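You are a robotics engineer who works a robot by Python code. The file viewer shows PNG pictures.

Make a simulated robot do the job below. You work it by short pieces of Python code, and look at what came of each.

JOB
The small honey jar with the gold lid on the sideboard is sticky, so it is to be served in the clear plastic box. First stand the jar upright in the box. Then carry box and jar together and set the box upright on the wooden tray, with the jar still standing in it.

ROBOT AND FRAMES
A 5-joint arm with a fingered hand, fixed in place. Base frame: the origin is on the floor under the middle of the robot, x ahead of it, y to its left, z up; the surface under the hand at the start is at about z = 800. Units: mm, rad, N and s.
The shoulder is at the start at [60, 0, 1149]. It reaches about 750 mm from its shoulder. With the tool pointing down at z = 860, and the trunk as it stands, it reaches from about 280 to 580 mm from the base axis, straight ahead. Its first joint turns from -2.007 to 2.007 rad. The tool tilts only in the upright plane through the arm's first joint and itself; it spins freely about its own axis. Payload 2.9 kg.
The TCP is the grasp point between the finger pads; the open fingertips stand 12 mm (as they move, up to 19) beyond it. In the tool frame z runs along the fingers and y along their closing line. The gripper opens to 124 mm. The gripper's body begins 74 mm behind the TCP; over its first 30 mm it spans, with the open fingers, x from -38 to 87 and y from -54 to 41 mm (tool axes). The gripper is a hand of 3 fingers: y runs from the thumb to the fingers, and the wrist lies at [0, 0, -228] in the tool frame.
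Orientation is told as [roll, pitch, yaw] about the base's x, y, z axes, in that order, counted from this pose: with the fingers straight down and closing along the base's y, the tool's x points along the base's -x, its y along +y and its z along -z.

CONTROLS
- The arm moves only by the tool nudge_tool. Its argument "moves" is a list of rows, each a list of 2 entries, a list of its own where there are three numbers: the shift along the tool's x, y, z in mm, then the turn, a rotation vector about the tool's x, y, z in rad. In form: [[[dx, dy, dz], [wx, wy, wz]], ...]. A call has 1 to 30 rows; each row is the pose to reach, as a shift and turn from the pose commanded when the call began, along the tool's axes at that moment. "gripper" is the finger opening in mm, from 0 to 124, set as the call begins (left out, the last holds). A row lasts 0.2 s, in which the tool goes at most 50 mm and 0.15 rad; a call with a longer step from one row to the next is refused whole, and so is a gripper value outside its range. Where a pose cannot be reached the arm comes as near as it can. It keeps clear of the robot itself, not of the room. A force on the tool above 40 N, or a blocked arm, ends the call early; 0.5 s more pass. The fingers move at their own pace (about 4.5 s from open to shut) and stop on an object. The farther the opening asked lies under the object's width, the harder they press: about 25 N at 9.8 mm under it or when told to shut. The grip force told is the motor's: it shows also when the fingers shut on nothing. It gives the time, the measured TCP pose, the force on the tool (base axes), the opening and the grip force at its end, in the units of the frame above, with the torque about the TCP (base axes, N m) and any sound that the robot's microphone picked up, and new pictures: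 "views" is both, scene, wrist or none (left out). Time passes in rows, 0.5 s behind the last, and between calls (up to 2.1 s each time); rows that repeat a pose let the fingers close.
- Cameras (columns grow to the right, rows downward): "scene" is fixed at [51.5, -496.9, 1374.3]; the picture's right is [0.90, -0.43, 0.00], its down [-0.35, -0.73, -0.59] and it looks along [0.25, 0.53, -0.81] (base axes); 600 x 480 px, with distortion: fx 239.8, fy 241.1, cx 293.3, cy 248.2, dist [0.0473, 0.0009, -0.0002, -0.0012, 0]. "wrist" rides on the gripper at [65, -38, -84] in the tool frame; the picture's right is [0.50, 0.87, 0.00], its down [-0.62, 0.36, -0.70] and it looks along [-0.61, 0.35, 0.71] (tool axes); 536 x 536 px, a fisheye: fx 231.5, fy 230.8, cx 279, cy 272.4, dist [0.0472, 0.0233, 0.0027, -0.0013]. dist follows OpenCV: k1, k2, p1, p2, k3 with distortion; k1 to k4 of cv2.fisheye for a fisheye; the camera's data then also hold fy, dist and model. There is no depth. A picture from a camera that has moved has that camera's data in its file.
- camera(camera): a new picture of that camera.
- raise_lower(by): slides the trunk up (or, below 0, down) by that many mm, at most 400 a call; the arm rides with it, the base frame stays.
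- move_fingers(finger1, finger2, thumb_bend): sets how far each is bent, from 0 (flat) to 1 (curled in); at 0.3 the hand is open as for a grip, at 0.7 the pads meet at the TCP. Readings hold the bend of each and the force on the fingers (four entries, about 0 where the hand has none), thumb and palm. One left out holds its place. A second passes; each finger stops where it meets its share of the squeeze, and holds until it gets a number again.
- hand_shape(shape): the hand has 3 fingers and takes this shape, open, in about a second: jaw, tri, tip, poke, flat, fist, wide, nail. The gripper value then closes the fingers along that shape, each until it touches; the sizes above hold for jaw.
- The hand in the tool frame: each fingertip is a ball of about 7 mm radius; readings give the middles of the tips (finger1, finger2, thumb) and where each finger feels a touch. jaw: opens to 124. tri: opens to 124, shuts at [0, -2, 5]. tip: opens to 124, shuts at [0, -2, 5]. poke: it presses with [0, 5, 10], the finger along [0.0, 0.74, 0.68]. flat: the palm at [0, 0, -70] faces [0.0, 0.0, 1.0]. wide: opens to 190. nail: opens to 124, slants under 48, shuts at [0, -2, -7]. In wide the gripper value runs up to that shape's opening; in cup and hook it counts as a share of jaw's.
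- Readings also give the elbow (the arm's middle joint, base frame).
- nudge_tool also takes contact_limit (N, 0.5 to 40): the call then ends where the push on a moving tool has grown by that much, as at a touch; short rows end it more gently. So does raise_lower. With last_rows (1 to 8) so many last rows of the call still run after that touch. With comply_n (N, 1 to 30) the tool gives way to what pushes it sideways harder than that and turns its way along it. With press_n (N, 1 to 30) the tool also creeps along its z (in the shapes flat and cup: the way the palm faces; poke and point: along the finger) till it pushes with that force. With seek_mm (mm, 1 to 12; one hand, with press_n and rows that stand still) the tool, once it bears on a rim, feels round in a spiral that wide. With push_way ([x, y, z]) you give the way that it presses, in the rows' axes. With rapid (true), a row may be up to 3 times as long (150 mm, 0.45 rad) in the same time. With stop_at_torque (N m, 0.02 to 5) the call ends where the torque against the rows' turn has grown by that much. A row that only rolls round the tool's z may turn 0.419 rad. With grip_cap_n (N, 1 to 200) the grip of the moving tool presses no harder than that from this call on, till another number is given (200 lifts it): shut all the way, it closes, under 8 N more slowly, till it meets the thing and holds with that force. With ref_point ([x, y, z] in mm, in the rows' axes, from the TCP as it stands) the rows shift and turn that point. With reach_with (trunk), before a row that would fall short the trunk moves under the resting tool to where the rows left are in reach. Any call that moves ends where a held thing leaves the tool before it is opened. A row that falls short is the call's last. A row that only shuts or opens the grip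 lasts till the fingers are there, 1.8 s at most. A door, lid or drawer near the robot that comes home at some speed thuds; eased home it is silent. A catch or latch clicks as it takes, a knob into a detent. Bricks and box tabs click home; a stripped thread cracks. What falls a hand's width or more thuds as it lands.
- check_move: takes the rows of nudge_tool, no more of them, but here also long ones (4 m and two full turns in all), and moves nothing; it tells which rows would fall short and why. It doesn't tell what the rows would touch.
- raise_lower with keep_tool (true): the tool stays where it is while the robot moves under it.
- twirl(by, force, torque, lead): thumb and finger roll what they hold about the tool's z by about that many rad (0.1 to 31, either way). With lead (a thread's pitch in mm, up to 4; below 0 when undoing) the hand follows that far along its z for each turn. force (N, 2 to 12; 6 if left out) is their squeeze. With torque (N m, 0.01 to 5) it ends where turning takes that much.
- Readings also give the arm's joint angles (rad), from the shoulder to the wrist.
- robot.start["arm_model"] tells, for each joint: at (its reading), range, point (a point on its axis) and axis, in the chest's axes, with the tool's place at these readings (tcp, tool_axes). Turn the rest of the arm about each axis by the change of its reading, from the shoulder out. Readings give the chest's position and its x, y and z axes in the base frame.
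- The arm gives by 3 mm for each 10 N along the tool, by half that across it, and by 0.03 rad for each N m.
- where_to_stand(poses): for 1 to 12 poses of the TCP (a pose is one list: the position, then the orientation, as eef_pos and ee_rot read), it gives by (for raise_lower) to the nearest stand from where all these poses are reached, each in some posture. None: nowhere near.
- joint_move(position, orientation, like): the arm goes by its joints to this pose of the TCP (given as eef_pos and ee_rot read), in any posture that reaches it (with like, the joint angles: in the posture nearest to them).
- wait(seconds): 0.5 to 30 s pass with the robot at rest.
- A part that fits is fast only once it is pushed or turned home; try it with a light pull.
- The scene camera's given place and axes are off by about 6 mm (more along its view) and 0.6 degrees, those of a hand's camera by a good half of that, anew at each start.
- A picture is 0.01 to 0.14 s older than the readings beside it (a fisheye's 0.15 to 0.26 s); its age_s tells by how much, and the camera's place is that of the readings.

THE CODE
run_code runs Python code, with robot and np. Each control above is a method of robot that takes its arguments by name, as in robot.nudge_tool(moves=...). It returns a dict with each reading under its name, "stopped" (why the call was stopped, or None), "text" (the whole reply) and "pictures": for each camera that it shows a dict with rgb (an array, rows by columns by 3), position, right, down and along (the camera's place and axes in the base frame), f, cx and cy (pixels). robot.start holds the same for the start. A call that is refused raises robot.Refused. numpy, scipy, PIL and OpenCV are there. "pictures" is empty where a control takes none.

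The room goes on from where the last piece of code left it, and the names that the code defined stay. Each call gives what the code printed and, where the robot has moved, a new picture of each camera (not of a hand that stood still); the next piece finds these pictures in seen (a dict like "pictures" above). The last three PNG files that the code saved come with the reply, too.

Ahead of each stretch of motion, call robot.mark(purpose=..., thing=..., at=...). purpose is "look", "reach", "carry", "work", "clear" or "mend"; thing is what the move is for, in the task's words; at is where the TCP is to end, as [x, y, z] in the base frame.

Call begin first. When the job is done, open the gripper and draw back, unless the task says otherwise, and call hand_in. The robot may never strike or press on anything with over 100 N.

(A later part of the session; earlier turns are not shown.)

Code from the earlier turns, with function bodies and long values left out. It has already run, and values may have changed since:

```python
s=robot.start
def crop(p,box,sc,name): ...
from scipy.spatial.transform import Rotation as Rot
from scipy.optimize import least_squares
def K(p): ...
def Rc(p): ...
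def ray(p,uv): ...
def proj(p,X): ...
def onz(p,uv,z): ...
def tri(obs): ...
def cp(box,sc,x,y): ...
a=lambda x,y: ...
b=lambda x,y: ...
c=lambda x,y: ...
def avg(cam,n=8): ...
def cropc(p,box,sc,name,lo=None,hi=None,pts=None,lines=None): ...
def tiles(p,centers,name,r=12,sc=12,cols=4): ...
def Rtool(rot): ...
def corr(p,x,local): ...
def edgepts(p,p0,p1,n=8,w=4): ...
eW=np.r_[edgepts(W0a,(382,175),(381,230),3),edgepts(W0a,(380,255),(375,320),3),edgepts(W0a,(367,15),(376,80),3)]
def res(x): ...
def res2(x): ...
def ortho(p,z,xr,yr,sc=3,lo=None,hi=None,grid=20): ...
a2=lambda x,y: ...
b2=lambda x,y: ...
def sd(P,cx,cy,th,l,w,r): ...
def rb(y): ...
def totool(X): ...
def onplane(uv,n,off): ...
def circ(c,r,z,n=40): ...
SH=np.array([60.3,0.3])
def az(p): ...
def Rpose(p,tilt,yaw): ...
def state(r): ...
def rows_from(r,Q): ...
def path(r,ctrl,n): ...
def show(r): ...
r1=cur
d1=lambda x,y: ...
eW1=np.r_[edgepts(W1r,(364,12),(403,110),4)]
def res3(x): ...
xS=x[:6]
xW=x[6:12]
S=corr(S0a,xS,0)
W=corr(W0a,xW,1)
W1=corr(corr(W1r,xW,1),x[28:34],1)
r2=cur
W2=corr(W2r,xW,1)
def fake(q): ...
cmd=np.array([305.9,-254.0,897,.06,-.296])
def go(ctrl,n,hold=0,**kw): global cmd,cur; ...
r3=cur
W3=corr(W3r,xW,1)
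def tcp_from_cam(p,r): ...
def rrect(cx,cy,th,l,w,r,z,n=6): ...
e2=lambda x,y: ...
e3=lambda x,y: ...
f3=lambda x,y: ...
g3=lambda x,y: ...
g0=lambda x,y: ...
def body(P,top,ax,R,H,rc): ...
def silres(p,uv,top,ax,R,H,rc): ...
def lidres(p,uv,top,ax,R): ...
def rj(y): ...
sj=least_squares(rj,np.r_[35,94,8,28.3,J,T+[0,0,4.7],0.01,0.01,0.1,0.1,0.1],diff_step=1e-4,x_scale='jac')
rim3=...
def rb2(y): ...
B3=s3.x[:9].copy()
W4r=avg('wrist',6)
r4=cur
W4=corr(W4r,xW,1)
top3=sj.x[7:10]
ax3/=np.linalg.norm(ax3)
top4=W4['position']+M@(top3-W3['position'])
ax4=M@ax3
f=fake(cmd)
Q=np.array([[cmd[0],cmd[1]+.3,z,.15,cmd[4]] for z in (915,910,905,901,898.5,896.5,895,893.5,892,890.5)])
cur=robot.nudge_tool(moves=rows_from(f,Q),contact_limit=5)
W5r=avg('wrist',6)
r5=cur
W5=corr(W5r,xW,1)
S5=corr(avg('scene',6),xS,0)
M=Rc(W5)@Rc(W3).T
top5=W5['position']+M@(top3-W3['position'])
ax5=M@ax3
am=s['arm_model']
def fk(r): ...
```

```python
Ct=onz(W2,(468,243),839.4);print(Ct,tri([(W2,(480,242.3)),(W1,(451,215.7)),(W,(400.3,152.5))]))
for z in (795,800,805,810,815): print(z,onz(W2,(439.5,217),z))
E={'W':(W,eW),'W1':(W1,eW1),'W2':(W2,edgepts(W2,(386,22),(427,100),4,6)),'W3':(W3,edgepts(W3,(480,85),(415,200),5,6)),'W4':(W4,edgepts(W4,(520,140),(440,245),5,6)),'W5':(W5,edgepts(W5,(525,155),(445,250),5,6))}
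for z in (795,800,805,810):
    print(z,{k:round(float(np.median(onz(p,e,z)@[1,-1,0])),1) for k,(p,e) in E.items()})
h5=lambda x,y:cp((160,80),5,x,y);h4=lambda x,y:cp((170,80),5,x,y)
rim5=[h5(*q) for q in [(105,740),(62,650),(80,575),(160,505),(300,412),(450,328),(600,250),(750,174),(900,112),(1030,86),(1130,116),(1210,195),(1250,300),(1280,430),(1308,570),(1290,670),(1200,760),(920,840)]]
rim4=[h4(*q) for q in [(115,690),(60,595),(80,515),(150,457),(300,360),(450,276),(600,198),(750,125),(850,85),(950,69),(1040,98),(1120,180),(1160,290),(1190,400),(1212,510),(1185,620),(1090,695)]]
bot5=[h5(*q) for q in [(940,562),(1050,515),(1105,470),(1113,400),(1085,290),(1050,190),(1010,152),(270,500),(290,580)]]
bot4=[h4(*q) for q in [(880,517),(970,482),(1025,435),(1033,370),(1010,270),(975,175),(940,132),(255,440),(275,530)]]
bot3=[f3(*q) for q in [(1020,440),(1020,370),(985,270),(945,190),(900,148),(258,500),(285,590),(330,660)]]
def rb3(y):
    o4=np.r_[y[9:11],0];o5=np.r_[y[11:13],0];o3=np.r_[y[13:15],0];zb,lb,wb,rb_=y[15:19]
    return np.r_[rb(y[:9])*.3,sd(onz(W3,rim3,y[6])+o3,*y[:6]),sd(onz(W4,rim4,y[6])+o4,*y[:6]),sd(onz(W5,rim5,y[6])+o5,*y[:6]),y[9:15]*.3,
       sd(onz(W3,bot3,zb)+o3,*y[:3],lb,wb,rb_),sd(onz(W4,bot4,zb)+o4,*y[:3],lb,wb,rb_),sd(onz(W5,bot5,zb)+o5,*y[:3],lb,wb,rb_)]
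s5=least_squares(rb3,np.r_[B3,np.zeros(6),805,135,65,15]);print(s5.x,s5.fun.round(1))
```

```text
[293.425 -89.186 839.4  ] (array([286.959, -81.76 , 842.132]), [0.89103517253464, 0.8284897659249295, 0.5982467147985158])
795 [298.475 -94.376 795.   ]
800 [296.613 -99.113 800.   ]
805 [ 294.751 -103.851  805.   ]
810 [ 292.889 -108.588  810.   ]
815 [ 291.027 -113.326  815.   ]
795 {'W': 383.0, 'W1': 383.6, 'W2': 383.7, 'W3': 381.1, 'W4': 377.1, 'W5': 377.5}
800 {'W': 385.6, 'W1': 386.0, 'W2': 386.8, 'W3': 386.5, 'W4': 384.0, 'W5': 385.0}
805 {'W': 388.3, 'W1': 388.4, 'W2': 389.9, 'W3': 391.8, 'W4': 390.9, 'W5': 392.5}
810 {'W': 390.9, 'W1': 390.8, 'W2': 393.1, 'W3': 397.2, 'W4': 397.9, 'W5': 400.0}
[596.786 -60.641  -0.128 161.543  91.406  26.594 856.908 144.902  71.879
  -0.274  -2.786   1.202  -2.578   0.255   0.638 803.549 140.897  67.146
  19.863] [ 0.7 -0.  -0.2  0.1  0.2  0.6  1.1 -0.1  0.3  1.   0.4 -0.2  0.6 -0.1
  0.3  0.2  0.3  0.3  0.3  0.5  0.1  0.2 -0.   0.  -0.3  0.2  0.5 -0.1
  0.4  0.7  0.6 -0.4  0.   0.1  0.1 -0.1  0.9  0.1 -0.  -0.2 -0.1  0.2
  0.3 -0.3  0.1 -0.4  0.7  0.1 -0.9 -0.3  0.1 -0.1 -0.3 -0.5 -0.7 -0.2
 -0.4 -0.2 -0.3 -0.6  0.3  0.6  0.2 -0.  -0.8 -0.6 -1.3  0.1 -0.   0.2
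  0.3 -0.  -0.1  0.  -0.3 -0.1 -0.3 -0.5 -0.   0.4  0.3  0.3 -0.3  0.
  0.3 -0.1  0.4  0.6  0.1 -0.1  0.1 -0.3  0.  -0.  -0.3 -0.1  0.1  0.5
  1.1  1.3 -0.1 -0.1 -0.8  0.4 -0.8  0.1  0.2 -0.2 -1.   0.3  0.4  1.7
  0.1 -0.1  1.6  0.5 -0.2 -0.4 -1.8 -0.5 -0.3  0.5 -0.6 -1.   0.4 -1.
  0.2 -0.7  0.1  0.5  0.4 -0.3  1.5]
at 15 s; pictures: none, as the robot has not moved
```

```python
Rt=Rtool(s['ee_rot']);
# camera in the tool frame, fitted on fingertips seen at the start and in view 1
camR=Rt.T@Rc(W);camP=np.array([65,-38,-84.])
def onpl(uv,n,off):
    d=camR@(Rc(W).T@ray(W,uv)); return camP+d*(off-camP@n)/(d@n)
for nm,l in {'124':[(145.3,194),(136.3,204.5),(127,262)],'84':[(183,209.5),(171,218.5),(120,261.5)],'69':[(186,224.5),(129,261)],'54':[(200,230),(138,260)]}.items():
    print(nm,[onpl(u,np.array([1.,0,0]),0 if (len(l)==3 and i==0) else 6.5)[1:].round(1) for i,u in enumerate(l)])
print([onpl(u,np.array([1.,0,0]),0)[1:].round(1) for u in [(163,400),(188,377),(126,396),(150,285),(105,287)]])
Bx=s5.x[:7].copy()
def finger_pts(r,ang):
    seg=np.r_[np.linspace([31,-74],[56,-39],30),np.linspace([56,-39],[r,4.6],40)]
    return np.c_[seg[:,0]*np.cos(ang),seg[:,0]*np.sin(ang),seg[:,1]]
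angs=[np.pi/6,5*np.pi/6,-np.pi/2]
def dflange(P):
    a_=sd(P,0,0,0,*Bx[3:6]);b_=np.abs(P[:,2]-855.5)-1.5
    return (np.hypot(np.maximum(a_,0),np.maximum(b_,0))+np.minimum(np.maximum(a_,b_),0))
from scipy.optimize import brentq
for tl in (0,.1,.15,.2,.25):
  for zt in (845,838):
    R=Rpose([500,SH[1]],tl,np.pi/6)
    def eq(y):
        p=np.array([y[0],0,y[2]]);F=[p+finger_pts(y[1],a_)@R.T for a_ in angs]
        return [dflange(F[0]).min()-6.5,dflange(F[1]).min()-6.5,F[1][-1,2]-zt]
    y=least_squares(eq,[-28,66,850]).x;p=np.array([y[0],0,y[2]]);F=[p+finger_pts(y[1],a_)@R.T for a_ in angs]
    cl=np.hypot(np.maximum(np.hypot(F[1][:,0]-.3,F[1][:,1])-28.3,0),np.maximum(F[1][:,2]-909.5,0)).min()
    print(tl,zt,'u,r,z',y.round(1),'axis-lid',cl.round(1),'tips',F[0][-1].round(),F[1][-1].round(),'contact',F[1][dflange(F[1]).argmin()].round(),'palm',(p+R@[0,0,-70]).round())
```

```text
124 [array([-70.6,   6.9]), array([-67.1, -10.8]), array([-56.9, -38.2])]
84 [array([-51.2,   7. ]), array([-52.1, -10.7]), array([-58.9, -39.1])]
69 [array([-45.7, -10.6]), array([-56.6, -37.6])]
54 [array([-39.7, -10.5]), array([-54.3, -35.9])]
[array([-34.4, -71.8]), array([-29.1, -63.9]), array([-43.6, -73.3]), array([-48.4, -38.6]), array([-61. , -45.3])]
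0 845 u,r,z [-27.   61.9 849.6] axis-lid 7.0 tips [-89.  -0. 845.] [  4.  54. 845.] contact [  3.  52. 857.] palm [-27.   0. 920.]
0 838 u,r,z [-27.   63.7 842.6] axis-lid 3.9 tips [-91.   0. 838.] [  5.  55. 838.] contact [  3.  52. 858.] palm [-27.   0. 913.]
0.1 845 u,r,z [-26.8  62.  846.5] axis-lid 8.2 tips [-88.   0. 836.] [  4.  54. 845.] contact [  2.  52. 858.] palm [-34.   0. 916.]
0.1 838 u,r,z [-26.5  63.8 839.4] axis-lid 5.7 tips [-90.  -0. 828.] [  6.  55. 838.] contact [  2.  52. 858.] palm [-33.   0. 909.]
0.15 845 u,r,z [-26.3  62.  844.9] axis-lid 9.1 tips [-87.   0. 831.] [  5.  54. 845.] contact [  2.  52. 858.] palm [-37.   0. 914.]
0.15 838 u,r,z [-25.7  63.9 837.8] axis-lid 6.9 tips [-88.   0. 824.] [  7.  55. 838.] contact [  2.  52. 858.] palm [-36.   0. 907.]
0.2 845 u,r,z [-25.7  62.1 843.3] axis-lid 10.1 tips [-86.   0. 827.] [  6.  54. 845.] contact [  2.  52. 858.] palm [-40.   0. 912.]
0.2 838 u,r,z [-24.8  64.  836.2] axis-lid 8.3 tips [-87.  -0. 819.] [  7.  55. 838.] contact [  1.  52. 858.] palm [-39.   0. 905.]
0.25 845 u,r,z [-24.7  62.1 841.8] axis-lid 11.3 tips [-84.   0. 822.] [  7.  54. 845.] contact [  2.  52. 858.] palm [-42.   0. 910.]
0.25 838 u,r,z [-23.7  64.1 834.5] axis-lid 10.0 tips [-85.  -0. 814.] [  9.  56. 838.] contact [  1.  52. 858.] palm [-41.   0. 902.]
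at 15 s; pictures: none, as the robot has not moved
```

```python
cmd=np.array([594.9,-58.0,902.8,.15,cmd[4]])
robot.mark(purpose='clear',thing='honey jar',at=[595,-58,902])
go([[594.9,-58.0,901.6,.15,cmd[4]]],1,hold=7,gripper=124)
```

```text
time: 16.7
eef_pos: [595.3, -60.7, 901.9]
ee_rot: [-0.074, -0.129, 0.407]
wrist_force: [0.4, 0.1, 0.5]
mean force: [-0.14, -0.06, 0.14]
ft_torque: [0.0, 0.02, 0.0]
grip_width: 123.4
gripper_force: 0.0
shape: jaw
bend: [0.3, 0.29, 0.3]
finger forces: [0.1, 0.0, 0.0, 0.1, 0.0, 0.1]
fingertips: [[60.1, 34.1, 4.3], [-59.7, 34.5, 4.5], [0.4, -69.0, 5.4]]
joint angles: [0.113, 1.253, 0.0, 0.826, 0.0, 0.913, -2.089]
elbow: [347.9, -30.2, 1208.4]
joints allow a turn about the tool's z of: [5.061, -0.873]
trunk travel left (down, up): [-690.0, 300.0]
chest position: [2.4, -0.0, 1148.6]
chest axes: [[1.0, 0.0, -0.0013], [0.0, 1.0, -0.0008], [0.0013, 0.0008, 1.0]]
state [595.3   -60.7   901.9     0.149   0.402]
cmd [594.9   -58.    901.6     0.15    0.409] stopped None
at 17 s; pictures: scene, wrist
```

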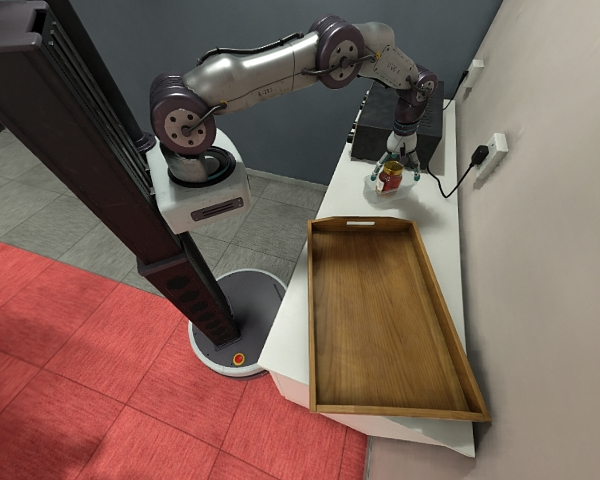

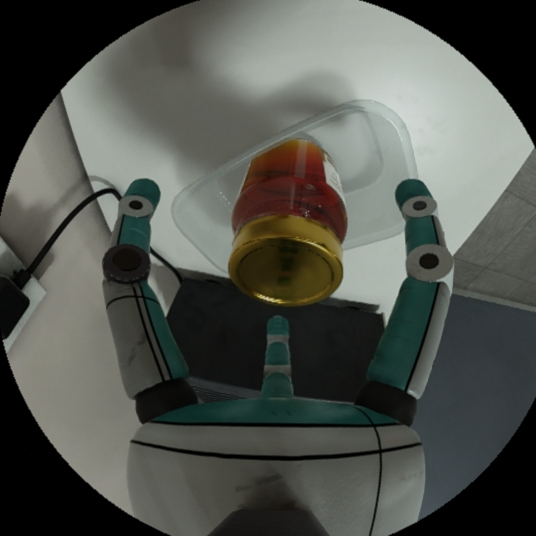

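```python
W6r=avg('wrist',8);r6=cur;W6=corr(W6r,xW,1);S6=corr(avg('scene',6),xS,0)
print(tcp_from_cam(W6r,cur),fk(cur))
cropc(W6,(160,85,435,315),5,'a.png',0,200)
cropc(S6,(350,140,430,220),12,'b.png',pts=np.r_[rrect(*Bx[:7]),circ(top5,28.3,top5[2]),circ(top5,34.7,top5[2]-93)])
```

```text
[595.272 -60.337 900.938] [595.34  -60.935 901.744]
at 17 s; pictures: a.png, b.png
```

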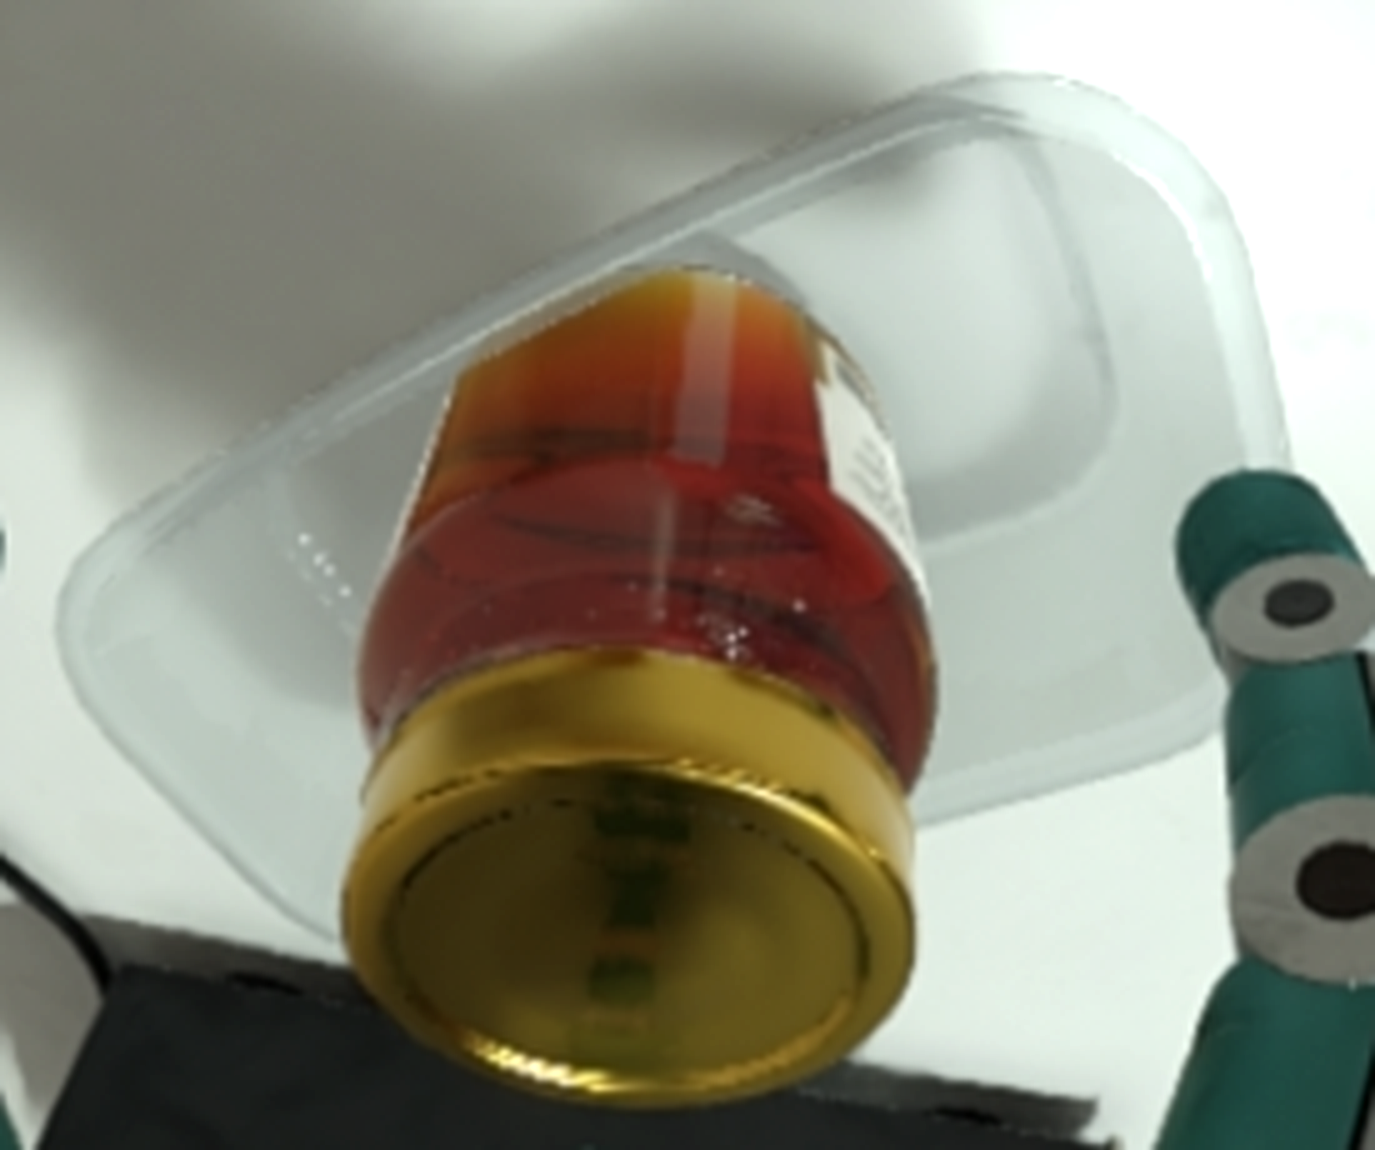

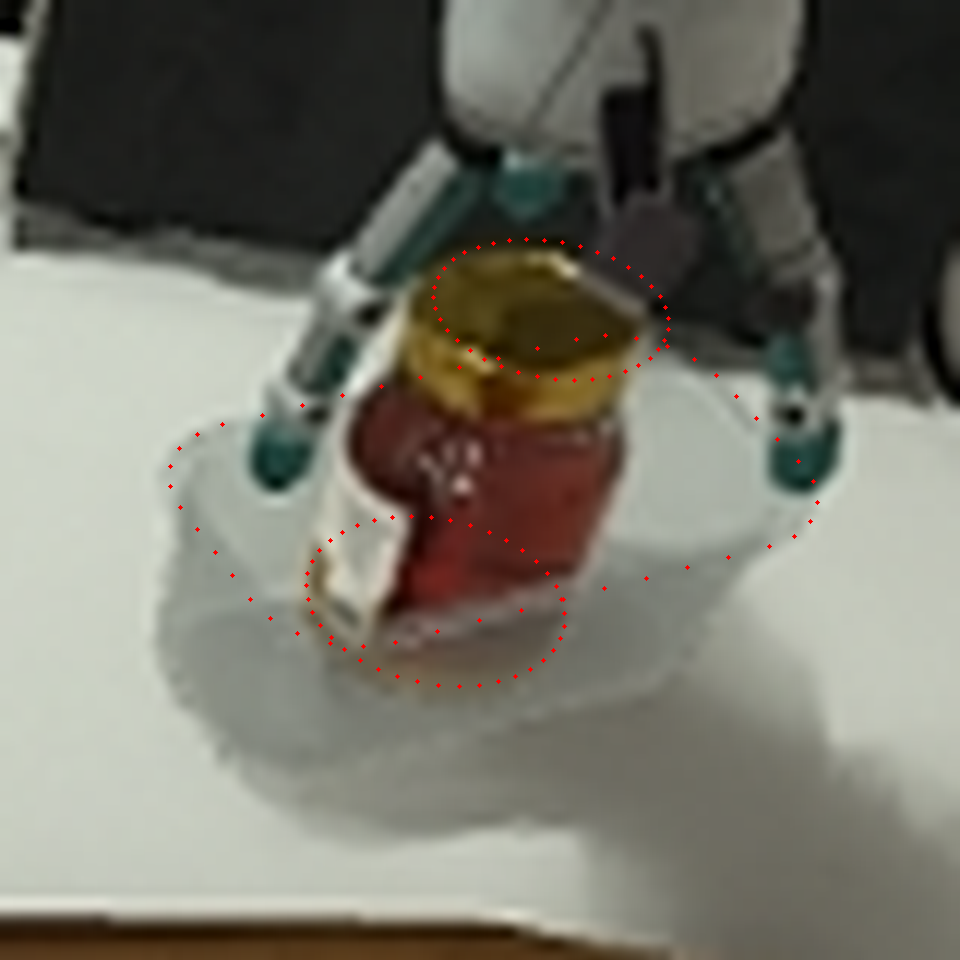

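```python
h6=lambda x,y:cp((160,85),5,x,y);g6=lambda x,y:cp((350,140),12,x,y)
sil6=[h6(*q) for q in [(357,670),(375,590),(410,490),(445,395),(640,272),(700,266),(770,288),(840,345),(880,420),(905,520),(928,620),(938,700)]]
lid6=[h6(*q) for q in [(341,915),(365,990),(440,1058),(540,1096),(660,1109),(780,1090),(870,1035),(915,940),(600,752),(450,785),(780,785)]]
silS6=[g6(*q) for q in [(335,425),(318,500),(303,580),(330,655),(440,697),(585,575),(605,515),(624,450)]]
rim6=[h6(*q) for q in [(330,945),(250,880),(170,795),(100,715),(55,625),(75,560),(150,497),(300,398),(450,313),(600,235),(750,160),(900,98),(1020,72),(1130,102),(1210,180),(1250,280),(1285,430),(1190,752),(1050,795),(925,827)]]
Rj,Hj,rcj,Rl=sj.x[:4]
def fitjar(Wp,sil,lid,Sp=None,silS=None,t0=None):
    def f(y):
        ax=np.r_[y[3:5],1];ax/=np.linalg.norm(ax)
        r=[silres(Wp,sil,y[:3],ax,Rj,Hj,rcj),lidres(Wp,lid,y[:3],ax,Rl),y[5:8]*.2]
        if Sp is not None: r.append(silres(Sp,silS,y[:3]+y[5:8],ax,Rj,Hj,rcj)*.3)
        return np.concatenate(r)
    o=least_squares(f,np.r_[t0,.01,.01,.1,.1,.1],diff_step=1e-4,x_scale='jac');print(o.x,o.fun.round(1));return o.x
j6=fitjar(W6,sil6,lid6,S6,silS6,top5)
b6=least_squares(lambda y:sd(onz(W6,rim6,y[3]),*y[:3],*Bx[3:6]),np.r_[Bx[:3],857]);print(b6.x,b6.fun.round(1))
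b6f=least_squares(lambda y:sd(onz(W6,rim6,856),*y),Bx[:6]);print(b6f.x,b6f.fun.round(1))
```

```text
[596.676 -52.517 906.222  -0.01    0.07   -1.572   1.672   0.56 ] [-1.  -0.   0.3  0.6 -0.9  0.3  0.5  0.2  0.2  0.2  0.1 -0.6 -0.  -0.1
  0.2  0.1  0.1  0.2 -0.5 -0.2  0.2 -0.   0.2 -0.3  0.3  0.1  0.7  0.4
 -0.  -0.2  0.1  0.4  0.3 -0. ]
[597.179 -58.89   -0.135 856.355] [ 1.7  0.  -0.7 -1.6  0.2 -0.1  0.1  0.4  0.2  0.1  0.4  0.1  0.2  0.
 -0.5 -0.4  0.   0.5  0.2 -0.3]
[597.394 -58.589  -0.134 161.064  92.043  25.214] [ 1.3  0.5 -0.2 -1.3 -0.1 -0.3  0.1  0.4  0.2  0.   0.3 -0.  -0.2 -0.3
 -0.4  0.1  0.5  0.  -0.1 -0.6]
at 17 s; pictures: none, as the robot has not moved
```

```python
def tcp_by_tips(Wp,r):
    Rq=Rtool(r['ee_rot']);tt=np.array([[59.6,34.4,4.8],[-59.6,34.4,4.8],[0,-68.9,4.8]])
    o=least_squares(lambda p:(proj(Wp,p+tt@Rq.T)-[(409.5,194),(277.4,325),(145.3,194)]).ravel(),r['eef_pos']);return o.x,o.fun
T6,e=tcp_by_tips(W6,r6);print(T6,e)
camOff=Rc(W6).T@(T6-W6['position'])
bx=b6f.x;u6=np.array([np.cos(bx[2]),np.sin(bx[2])]);v6=np.array([-u6[1],u6[0]])
axj=np.r_[j6[3:5],1];axj/=np.linalg.norm(axj)
def dlid(P):
    d=P-j6[:3];h=d@axj;r=np.sqrt((d*d).sum(1)-h*h);return np.hypot(np.maximum(r-28.3,0),np.maximum(h-.7,0))
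def dfl(P):
    a_=sd(P,*bx);b_=np.abs(P[:,2]-855)-1.5
    return (np.hypot(np.maximum(a_,0),np.maximum(b_,0))+np.minimum(np.maximum(a_,b_),0))
for tl in (.15,.2,.25):
  for uu,zz in ((-27,845),(-27,842),(-26,839)):
    p=np.r_[bx[:2]+uu*u6,zz];R=Rpose(p,tl,bx[2]+np.pi/6)
    print(tl,p.round(1),[[round(float(dfl(p+finger_pts(r_,a_)@R.T).min()-6.5),1) for a_ in angs] for r_ in (69,62)],'lid',[round(float(dlid(p+finger_pts(62,a_)@R.T).min()),1) for a_ in angs],'tipz',(p+finger_pts(62,angs[1])@R.T)[-1,2].round(1))
```

```text
[595.754 -61.135 899.536] [ 0.089  0.076  0.293 -0.609 -0.284  0.278]
0.15 [570.6 -55.  845. ] [[3.7, 4.0, 3.9], [0.9, -0.3, -0.2]] lid [39.8, 5.0, 14.2] tipz 845.3
0.15 [570.6 -55.  842. ] [[3.3, 3.2, 3.2], [0.9, -0.6, -0.6]] lid [39.4, 3.9, 13.2] tipz 842.3
0.15 [571.6 -55.1 839. ] [[1.9, 2.4, 2.4], [-0.0, -1.0, -0.9]] lid [38.2, 2.5, 11.8] tipz 839.3
0.2 [570.6 -55.  845. ] [[4.0, 4.4, 4.3], [1.4, -0.1, -0.1]] lid [42.8, 6.4, 15.8] tipz 846.9
0.2 [570.6 -55.  842. ] [[3.7, 3.6, 3.6], [1.6, -0.5, -0.4]] lid [42.6, 5.6, 15.0] tipz 843.9
0.2 [571.6 -55.1 839. ] [[2.4, 2.8, 2.8], [0.8, -0.9, -0.8]] lid [41.5, 4.3, 13.7] tipz 840.9
0.25 [570.6 -55.  845. ] [[4.4, 4.8, 4.7], [2.1, 0.1, 0.1]] lid [45.9, 7.9, 17.5] tipz 848.6
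0.25 [570.6 -55.  842. ] [[4.2, 4.0, 3.9], [2.4, -0.3, -0.2]] lid [45.8, 7.3, 16.9] tipz 845.6
0.25 [571.6 -55.1 839. ] [[3.1, 3.1, 3.2], [1.8, -0.7, -0.6]] lid [44.8, 6.3, 15.8] tipz 842.6
at 17 s; pictures: none, as the robot has not moved
```

```python
def dwall(P):
    k=np.clip((P[:,2]-803)/(855-803),0,1);return sd(P,*bx)+ (4.5*k+10.5*(1-k))+np.where(P[:,2]>856,50,0)
for tl in (0.05,.08,.11):
  for uu,zz in ((-37,846),(-40,846),(-40,843),(-43,843)):
    p=np.r_[bx[:2]+uu*u6,zz];R=Rpose(p,tl,bx[2]+np.pi/6)
    F=lambda r_,a_:p+finger_pts(r_,a_)@R.T
    rs=[brentq(lambda r_:min(dfl(F(r_,a_)).min(),dwall(F(r_,a_)).min())-6.5,38 if i==0 else 56,75) for i,a_ in enumerate(angs)]
    print(tl,p.round(1),'r',np.round(rs,1),'f1 flange/wall',round(dfl(F(rs[0],angs[0])).min()-6.5,1),round(dwall(F(rs[0],angs[0])).min()-6.5,1),'open',round(dfl(F(69,angs[1])).min()-6.5,1),'lid',round(dlid(F(62,angs[1])).min(),1),'tipz',F(62,angs[1])[-1,2].round(1),'palm',(p+R@[0,0,-70])[2].round(1))
```

```text
0.05 [560.7 -53.7 846. ] r [46.7 62.9 62.8] f1 flange/wall 0.0 2.7 open 3.4 lid 6.6 tipz 843.0 palm 915.9
0.05 [557.8 -53.3 846. ] r [42.6 62.9 62.8] f1 flange/wall -0.0 1.6 open 3.4 lid 8.2 tipz 843.0 palm 915.9
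0.05 [557.8 -53.3 843. ] r [40.9 63.6 63.6] f1 flange/wall 0.0 0.2 open 2.7 lid 7.4 tipz 840.0 palm 912.9
Traceback (most recent call last):
  File "code28", line 8, in <module>
    rs=[brentq(lambda r_:min(dfl(F(r_,a_)).min(),dwall(F(r_,a_)).min())-6.5,38 if i==0 else 56,75) for i,a_ in enumerate(angs)]
        ~~~~~~^^^^^^^^^^^^^^^^^^^^^^^^^^^^^^^^^^^^^^^^^^^^^^^^^^^^^^^^^^^^^^^^^^^^^^^^^^^^^^^^^^^^
ValueError: f(a) and f(b) must have different signs
at 17 s; pictures: none, as the robot has not moved
```

```python
pg=np.r_[bx[:2]-41*u6,846]+(cmd[:3]-T6)
robot.mark(purpose='reach',thing='clear plastic box',at=[557,-53,847])
ctrl=[[pg[0],pg[1],890,.08,.395],[pg[0],pg[1],868,.08,.395],[*pg,.08,.395]]
Q=path(fake(cmd),ctrl,8);print(Q.round(2))
ck=robot.check_move(moves=rows_from(fake(cmd),Q))['text'];print(ck)
if ck.startswith('every'): go(ctrl,8,contact_limit=4)
W7r=avg('wrist',4);r7=cur;W7=corr(W7r,xW,1);T7=W7['position']+Rc(W7)@camOff;print(T7,fk(cur))
cropc(W7,(90,120,480,420),3,'a.png',0,200,pts=rrect(*bx,856))
```

```text
[[592.17 -57.44 900.77   0.15   0.41]
 [584.44 -55.85 898.26   0.13   0.41]
 [573.06 -53.52 893.86   0.11   0.4 ]
 [560.51 -50.94 886.63   0.09   0.4 ]
 [555.91 -49.99 872.99   0.08   0.4 ]
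 [555.91 -49.99 859.89   0.08   0.4 ]
 [555.91 -49.99 851.14   0.08   0.4 ]
 [555.91 -49.99 848.06   0.08   0.4 ]]
every row is in reach
fingertips at the last pose, as now bent (base frame): [[489.0, -44.0, 837.0], [599.0, 3.0, 846.0], [583.0, -116.0, 846.0]]
time: 20.4
eef_pos: [556.8, -51.6, 849.0]
ee_rot: [-0.042, -0.074, 0.394]
wrist_force: [1.7, 0.0, 0.2]
ft_torque: [0.0, -0.03, 0.0]
grip_width: 123.4
gripper_force: 0.1
shape: jaw
bend: [0.3, 0.29, 0.3]
finger forces: [0.0, 0.1, 0.0, 0.0, 0.1, 0.0]
fingertips: [[60.1, 34.1, 4.3], [-59.7, 34.5, 4.5], [0.4, -69.0, 5.4]]
joint angles: [0.106, 1.269, 0.0, 1.045, 0.0, 0.744, -2.07]
elbow: [349.6, -32.2, 1205.5]
joints allow a turn about the tool's z of: [5.061, -0.873]
trunk travel left (down, up): [-690.0, 300.0]
chest position: [2.4, 0.1, 1148.6]
chest axes: [[1.0, 0.0, -0.0013], [0.0, 1.0, -0.0009], [0.0013, 0.0009, 1.0]]
state [556.8   -51.6   849.      0.085   0.393]
cmd [555.906 -49.993 848.064   0.08    0.395] stopped None
[557.181 -52.56  847.283] [557.098 -53.051 847.875]
at 20 s; pictures: scene, wrist, a.png
```

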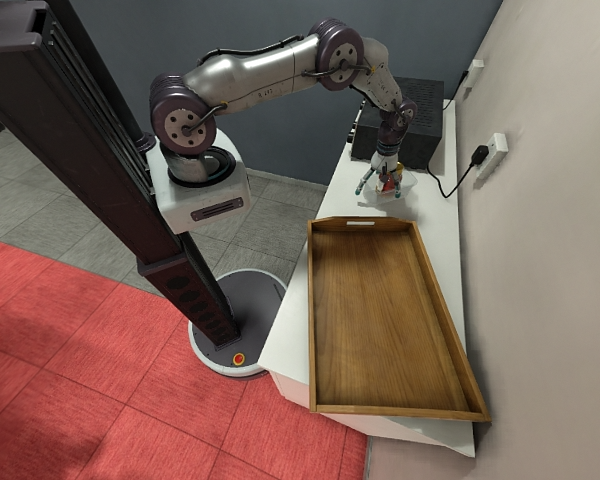

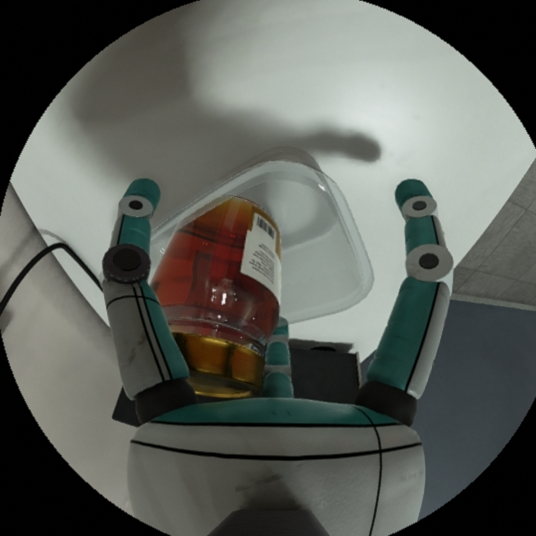

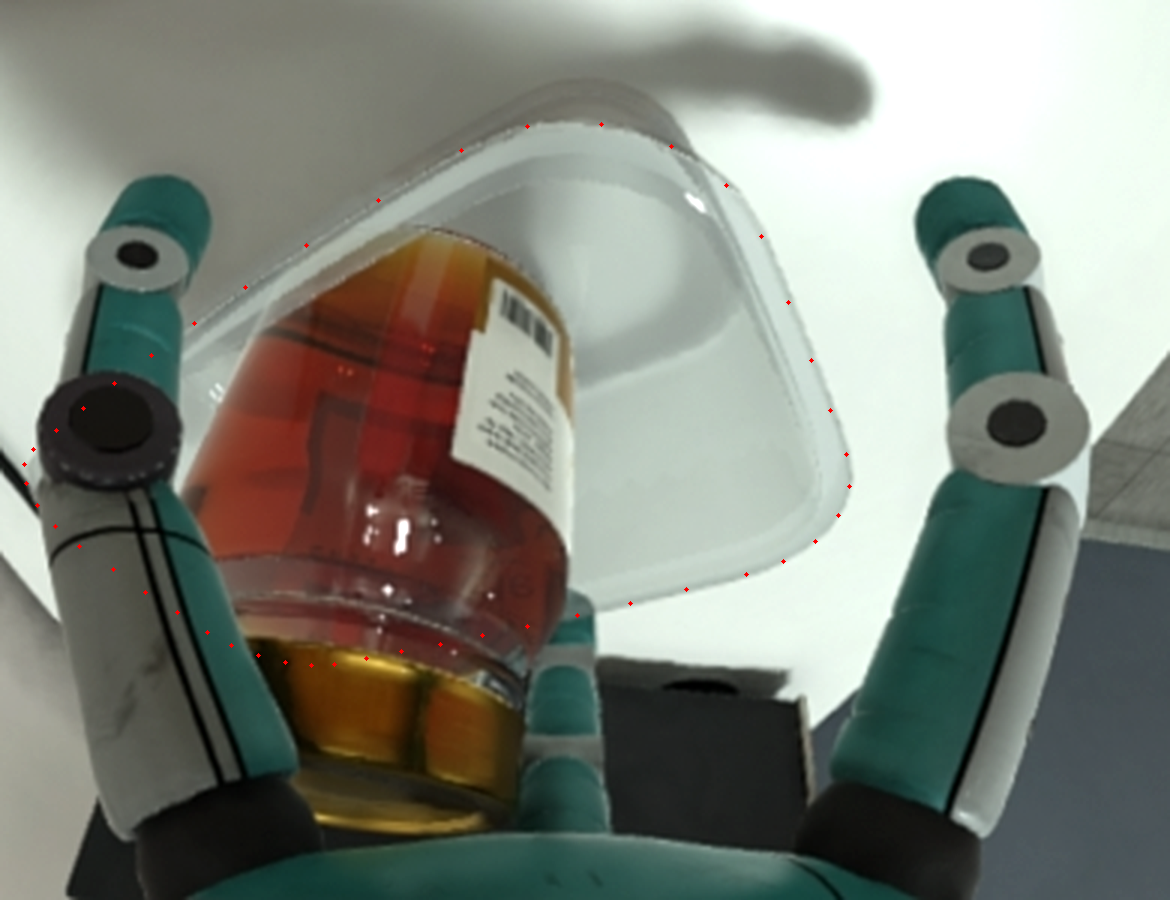

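```python
cur=robot.move_fingers(finger1=0.495,finger2=0.41,thumb_bend=0.41);show(cur)
```

```text
time: 22.4
eef_pos: [557.8, -52.5, 847.3]
ee_rot: [-0.039, -0.07, 0.391]
wrist_force: [0.4, -0.7, -0.1]
mean force: [0.07, -0.46, -0.13]
ft_torque: [-0.14, 0.09, -0.03]
grip_width: 66.3
gripper_force: 18.3
shape: fingers
bend: [0.48, 0.38, 0.41]
finger forces: [5.4, 13.7, 0.0, 0.0, 17.2, 0.0]
fingertips: [[35.2, 19.1, 4.9], [-48.8, 27.8, 4.1], [0.4, -52.5, 5.4]]
touch: [[32.6, 17.9, 4.8], [-48.9, 25.9, -5.2], [-1.9, -51.1, -5.6]]
joint angles: [0.106, 1.272, 0.0, 1.035, 0.0, 0.752, -2.068]
elbow: [348.5, -32.9, 1205.4]
trunk travel left (down, up): [-690.0, 300.0]
chest position: [2.9, -0.0, 1148.5]
chest axes: [[1.0, 0.0, -0.0017], [0.0, 1.0, -0.0008], [0.0017, 0.0008, 1.0]]
state [557.8  -52.5  847.3    0.08   0.39]
at 22 s; pictures: scene, wrist
```

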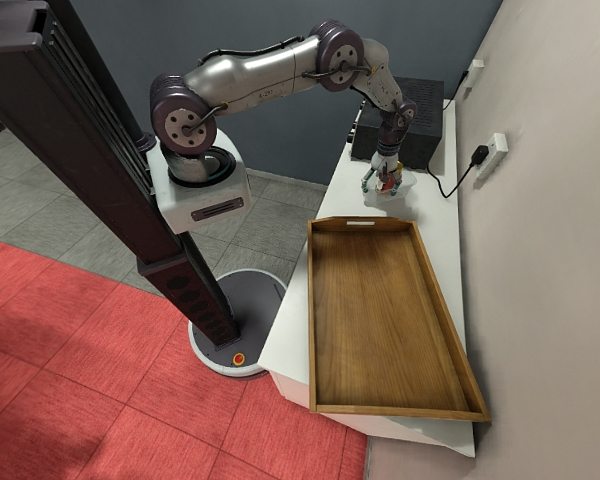

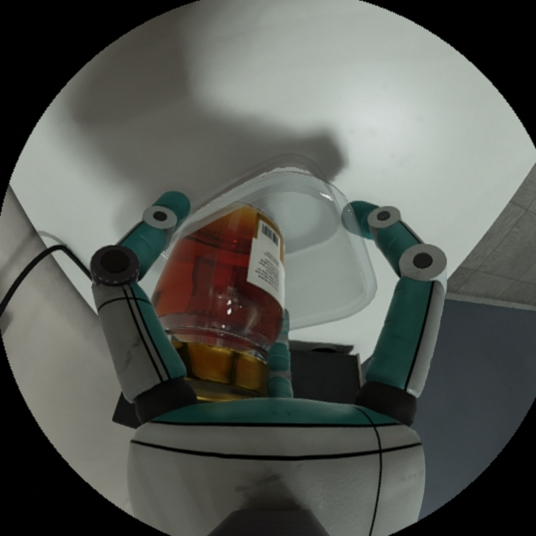

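```python
W8r=avg('wrist',4);r8=cur;W8=corr(W8r,xW,1)
robot.mark(purpose='carry',thing='clear plastic box with the honey jar',at=[295,-325,850])
go([[cmd[0],cmd[1],cmd[2]+20,.08,.395]],5)
W9r=avg('wrist',4);r9=cur;W9=corr(W9r,xW,1)
cropc(W8,(90,120,480,420),3,'a.png',0,200);cropc(W9,(90,120,480,420),3,'b.png',0,200)
cropc(corr(avg('scene',4),xS,0),(350,140,430,220),12,'c.png',pts=rrect(*bx,876))
```

```text
time: 23.9
eef_pos: [556.8, -51.4, 869.1]
ee_rot: [-0.035, -0.064, 0.393]
wrist_force: [-0.3, -0.1, -6.8]
ft_torque: [0.01, 0.22, 0.02]
grip_width: 68.7
gripper_force: 13.0
shape: fingers
bend: [0.48, 0.39, 0.41]
finger forces: [3.6, 11.5, 0.1, 0.0, 11.5, 0.1]
fingertips: [[36.0, 20.9, 5.5], [-48.2, 28.3, 4.3], [0.1, -55.3, 4.3]]
touch: [[31.8, 18.1, 4.5], [-47.1, 25.5, -5.1], [-1.6, -52.0, -5.2]]
joint angles: [0.105, 1.222, 0.0, 1.049, 0.0, 0.794, -2.068]
elbow: [348.7, -32.4, 1219.8]
joints allow a turn about the tool's z of: [5.061, -0.873]
trunk travel left (down, up): [-690.0, 300.0]
chest position: [3.4, 1.4, 1148.0]
chest axes: [[1.0, 0.0, -0.0021], [0.0, 1.0, -0.0008], [0.0021, 0.0008, 1.0]]
state [556.8   -51.4   869.1     0.073   0.392]
cmd [555.906 -49.993 868.064   0.08    0.395] stopped None
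at 24 s; pictures: scene, wrist, a.png, b.png, c.png
```

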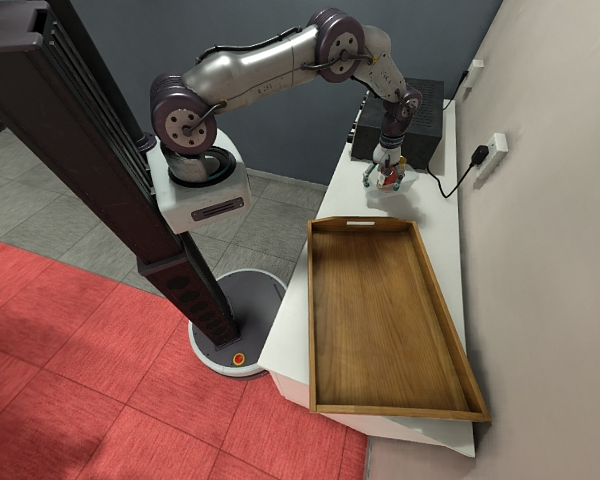

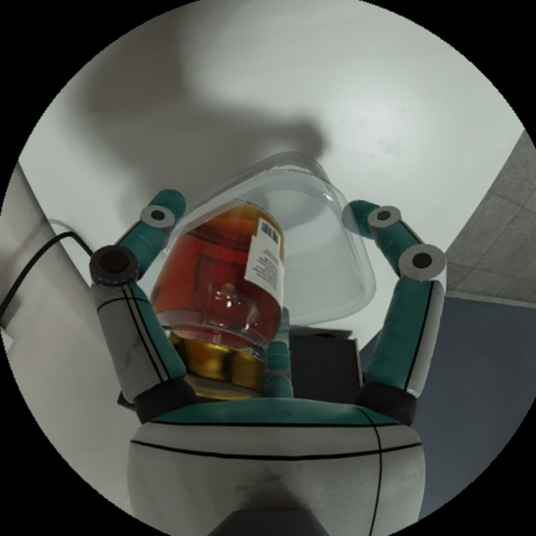

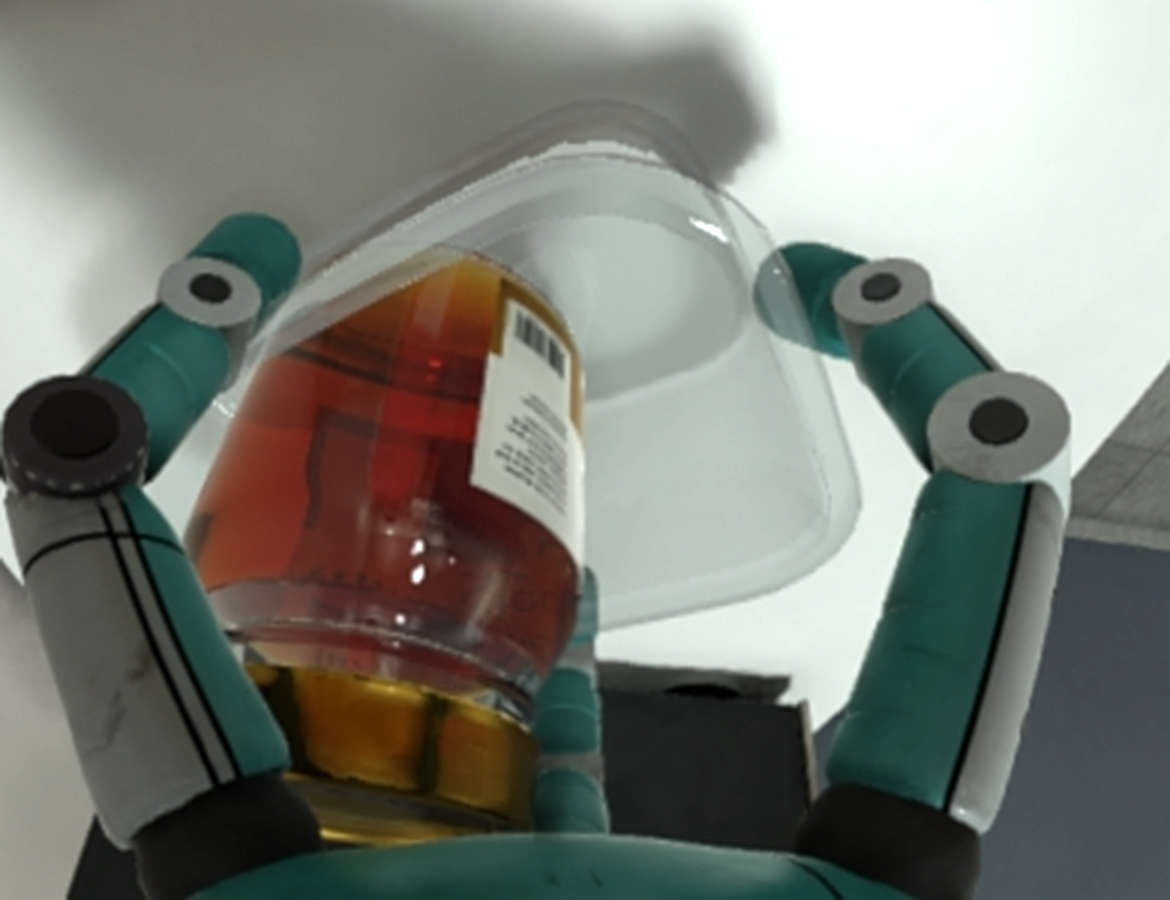

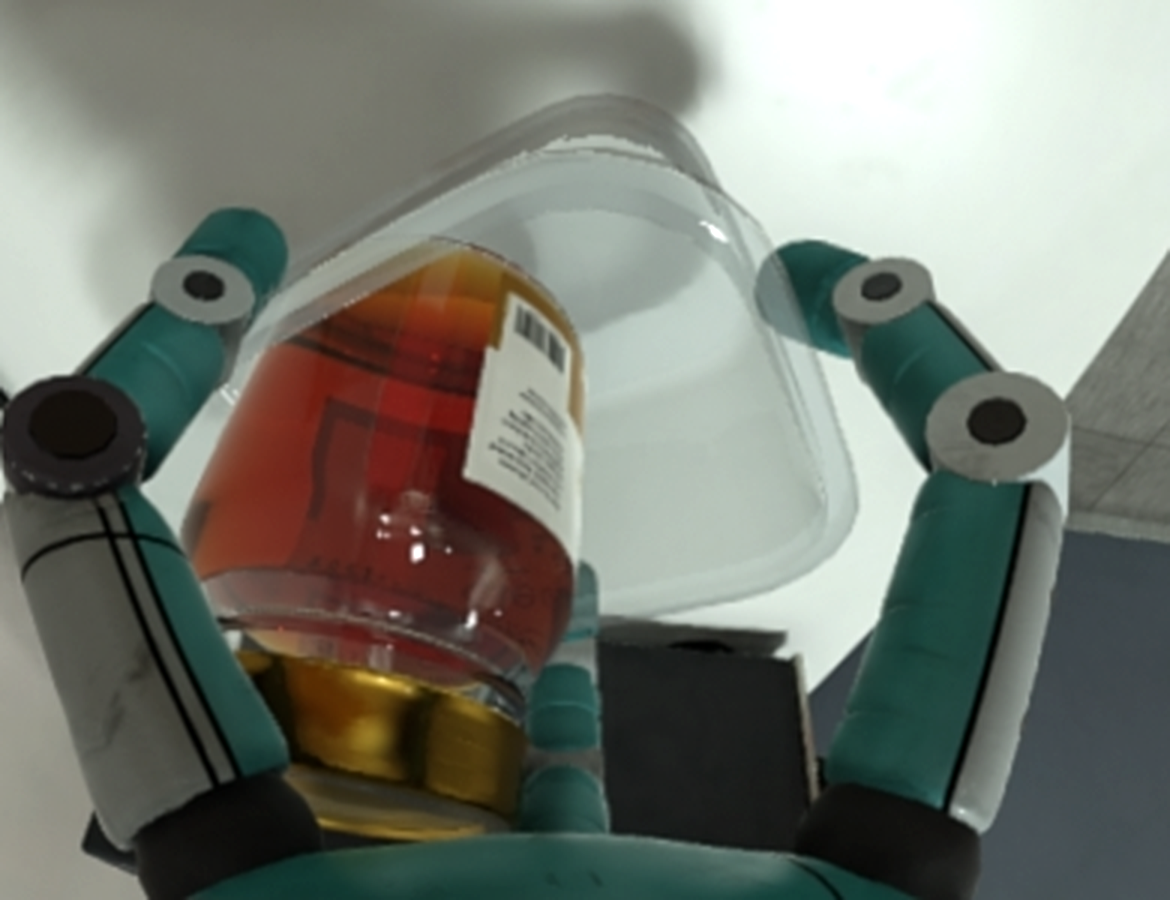

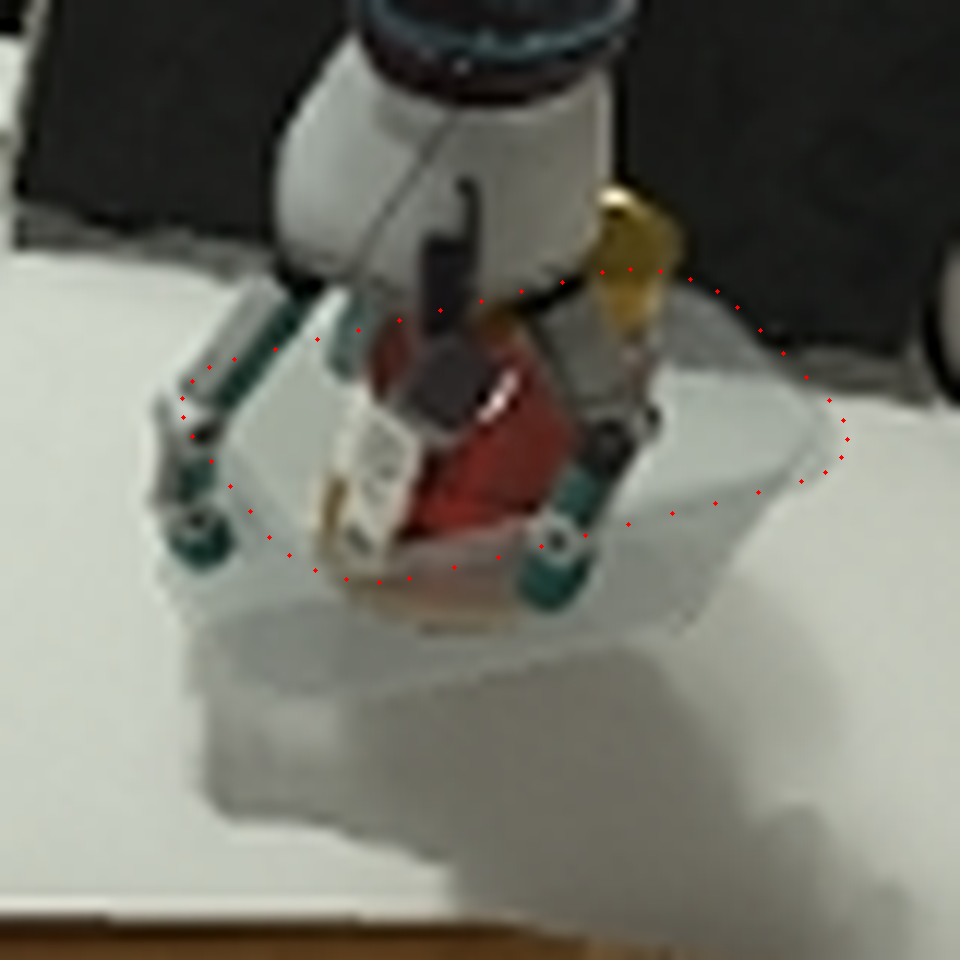

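```python
rel2=cmd[4]-az(cmd);pd=np.array([299.,-321.]);mid=np.array([445.,-200.])
robot.mark(purpose='carry',thing='clear plastic box with the honey jar',at=[299,-321,852])
ctrl=[[cmd[0],cmd[1],900,.085,cmd[4]],[cmd[0],cmd[1],945,.09,cmd[4]],[*mid,950,.09,az(mid)+rel2],[*pd,935,.09,az(pd)+rel2],[*pd,872,.09,az(pd)+rel2]]
Q=path(fake(cmd),ctrl,26);print(Q.round(2))
print('tray end top',tri([(W1,(363.5,270.3)),(S,(346.5,221))]))
ck=robot.check_move(moves=rows_from(fake(cmd),Q))['text'];print(ck)
if ck.startswith('every'): go(ctrl,26)
```

```text
[[ 555.91  -49.99  869.92    0.08    0.4 ]
 [ 555.91  -49.99  875.45    0.08    0.4 ]
 [ 555.91  -49.99  884.59    0.08    0.4 ]
 [ 555.91  -49.99  897.2     0.08    0.4 ]
 [ 555.91  -49.99  913.08    0.09    0.4 ]
 [ 553.64  -53.06  930.78    0.09    0.39]
 [ 542.83  -67.68  939.64    0.09    0.35]
 [ 529.73  -85.39  943.98    0.09    0.31]
 [ 515.31 -104.9   946.36    0.09    0.26]
 [ 499.9  -125.75  947.52    0.09    0.2 ]
 [ 483.37 -147.24  948.03    0.09    0.15]
 [ 465.63 -168.66  948.1     0.09    0.09]
 [ 446.92 -189.64  947.72    0.09    0.03]
 [ 427.53 -209.84  946.9     0.09   -0.04]
 [ 407.82 -228.96  945.66    0.09   -0.1 ]
 [ 388.13 -246.77  944.05    0.09   -0.16]
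 [ 368.86 -263.1   942.15    0.09   -0.22]
 [ 350.75 -278.11  938.74    0.09   -0.28]
 [ 334.46 -291.61  932.85    0.09   -0.33]
 [ 320.65 -303.06  924.15    0.09   -0.37]
 [ 310.16 -311.75  912.78    0.09   -0.4 ]
 [ 303.58 -317.2   900.08    0.09   -0.42]
 [ 300.4  -319.84  888.37    0.09   -0.43]
 [ 299.26 -320.78  879.38    0.09   -0.43]
 [ 299.02 -320.99  873.85    0.09   -0.44]
 [ 299.   -321.    872.      0.09   -0.44]]
tray end top (array([ 383.268, -141.313,  847.497]), [0.6209243717579909, 0.6209243717579885])
every row is in reach
fingertips at the last pose, as now bent (base frame): [[276.0, -289.0, 863.0], [355.0, -318.0, 871.0], [276.0, -372.0, 870.0]]
time: 30.3
eef_pos: [298.5, -323.2, 870.4]
ee_rot: [-0.039, -0.076, -0.439]
wrist_force: [-0.2, 0.1, -6.1]
ft_torque: [0.17, 0.18, 0.01]
grip_width: 67.1
gripper_force: 14.9
shape: fingers
bend: [0.48, 0.38, 0.42]
finger forces: [5.1, 11.7, 0.0, 0.1, 12.8, 0.0]
fingertips: [[35.7, 19.6, 5.2], [-48.7, 28.4, 4.0], [-0.6, -53.9, 3.7]]
touch: [[31.4, 18.7, 4.4], [-48.9, 26.2, -5.3], [-2.1, -51.3, -5.4]]
joint angles: [0.932, 0.955, 0.0, 1.768, 0.0, 0.332, -2.063]
elbow: [213.1, -206.0, 1293.8]
joints allow a turn about the tool's z of: [5.061, -0.873]
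trunk travel left (down, up): [-690.0, 300.0]
chest position: [0.3, -1.1, 1148.5]
chest axes: [[1.0, 0.0, -0.0007], [0.0, 1.0, 0.0009], [0.0007, -0.0009, 1.0]]
state [ 298.5   -323.2    870.4      0.085   -0.441]
cmd [ 299.    -321.     872.       0.09    -0.436] stopped None
at 30 s; pictures: scene, wrist
```

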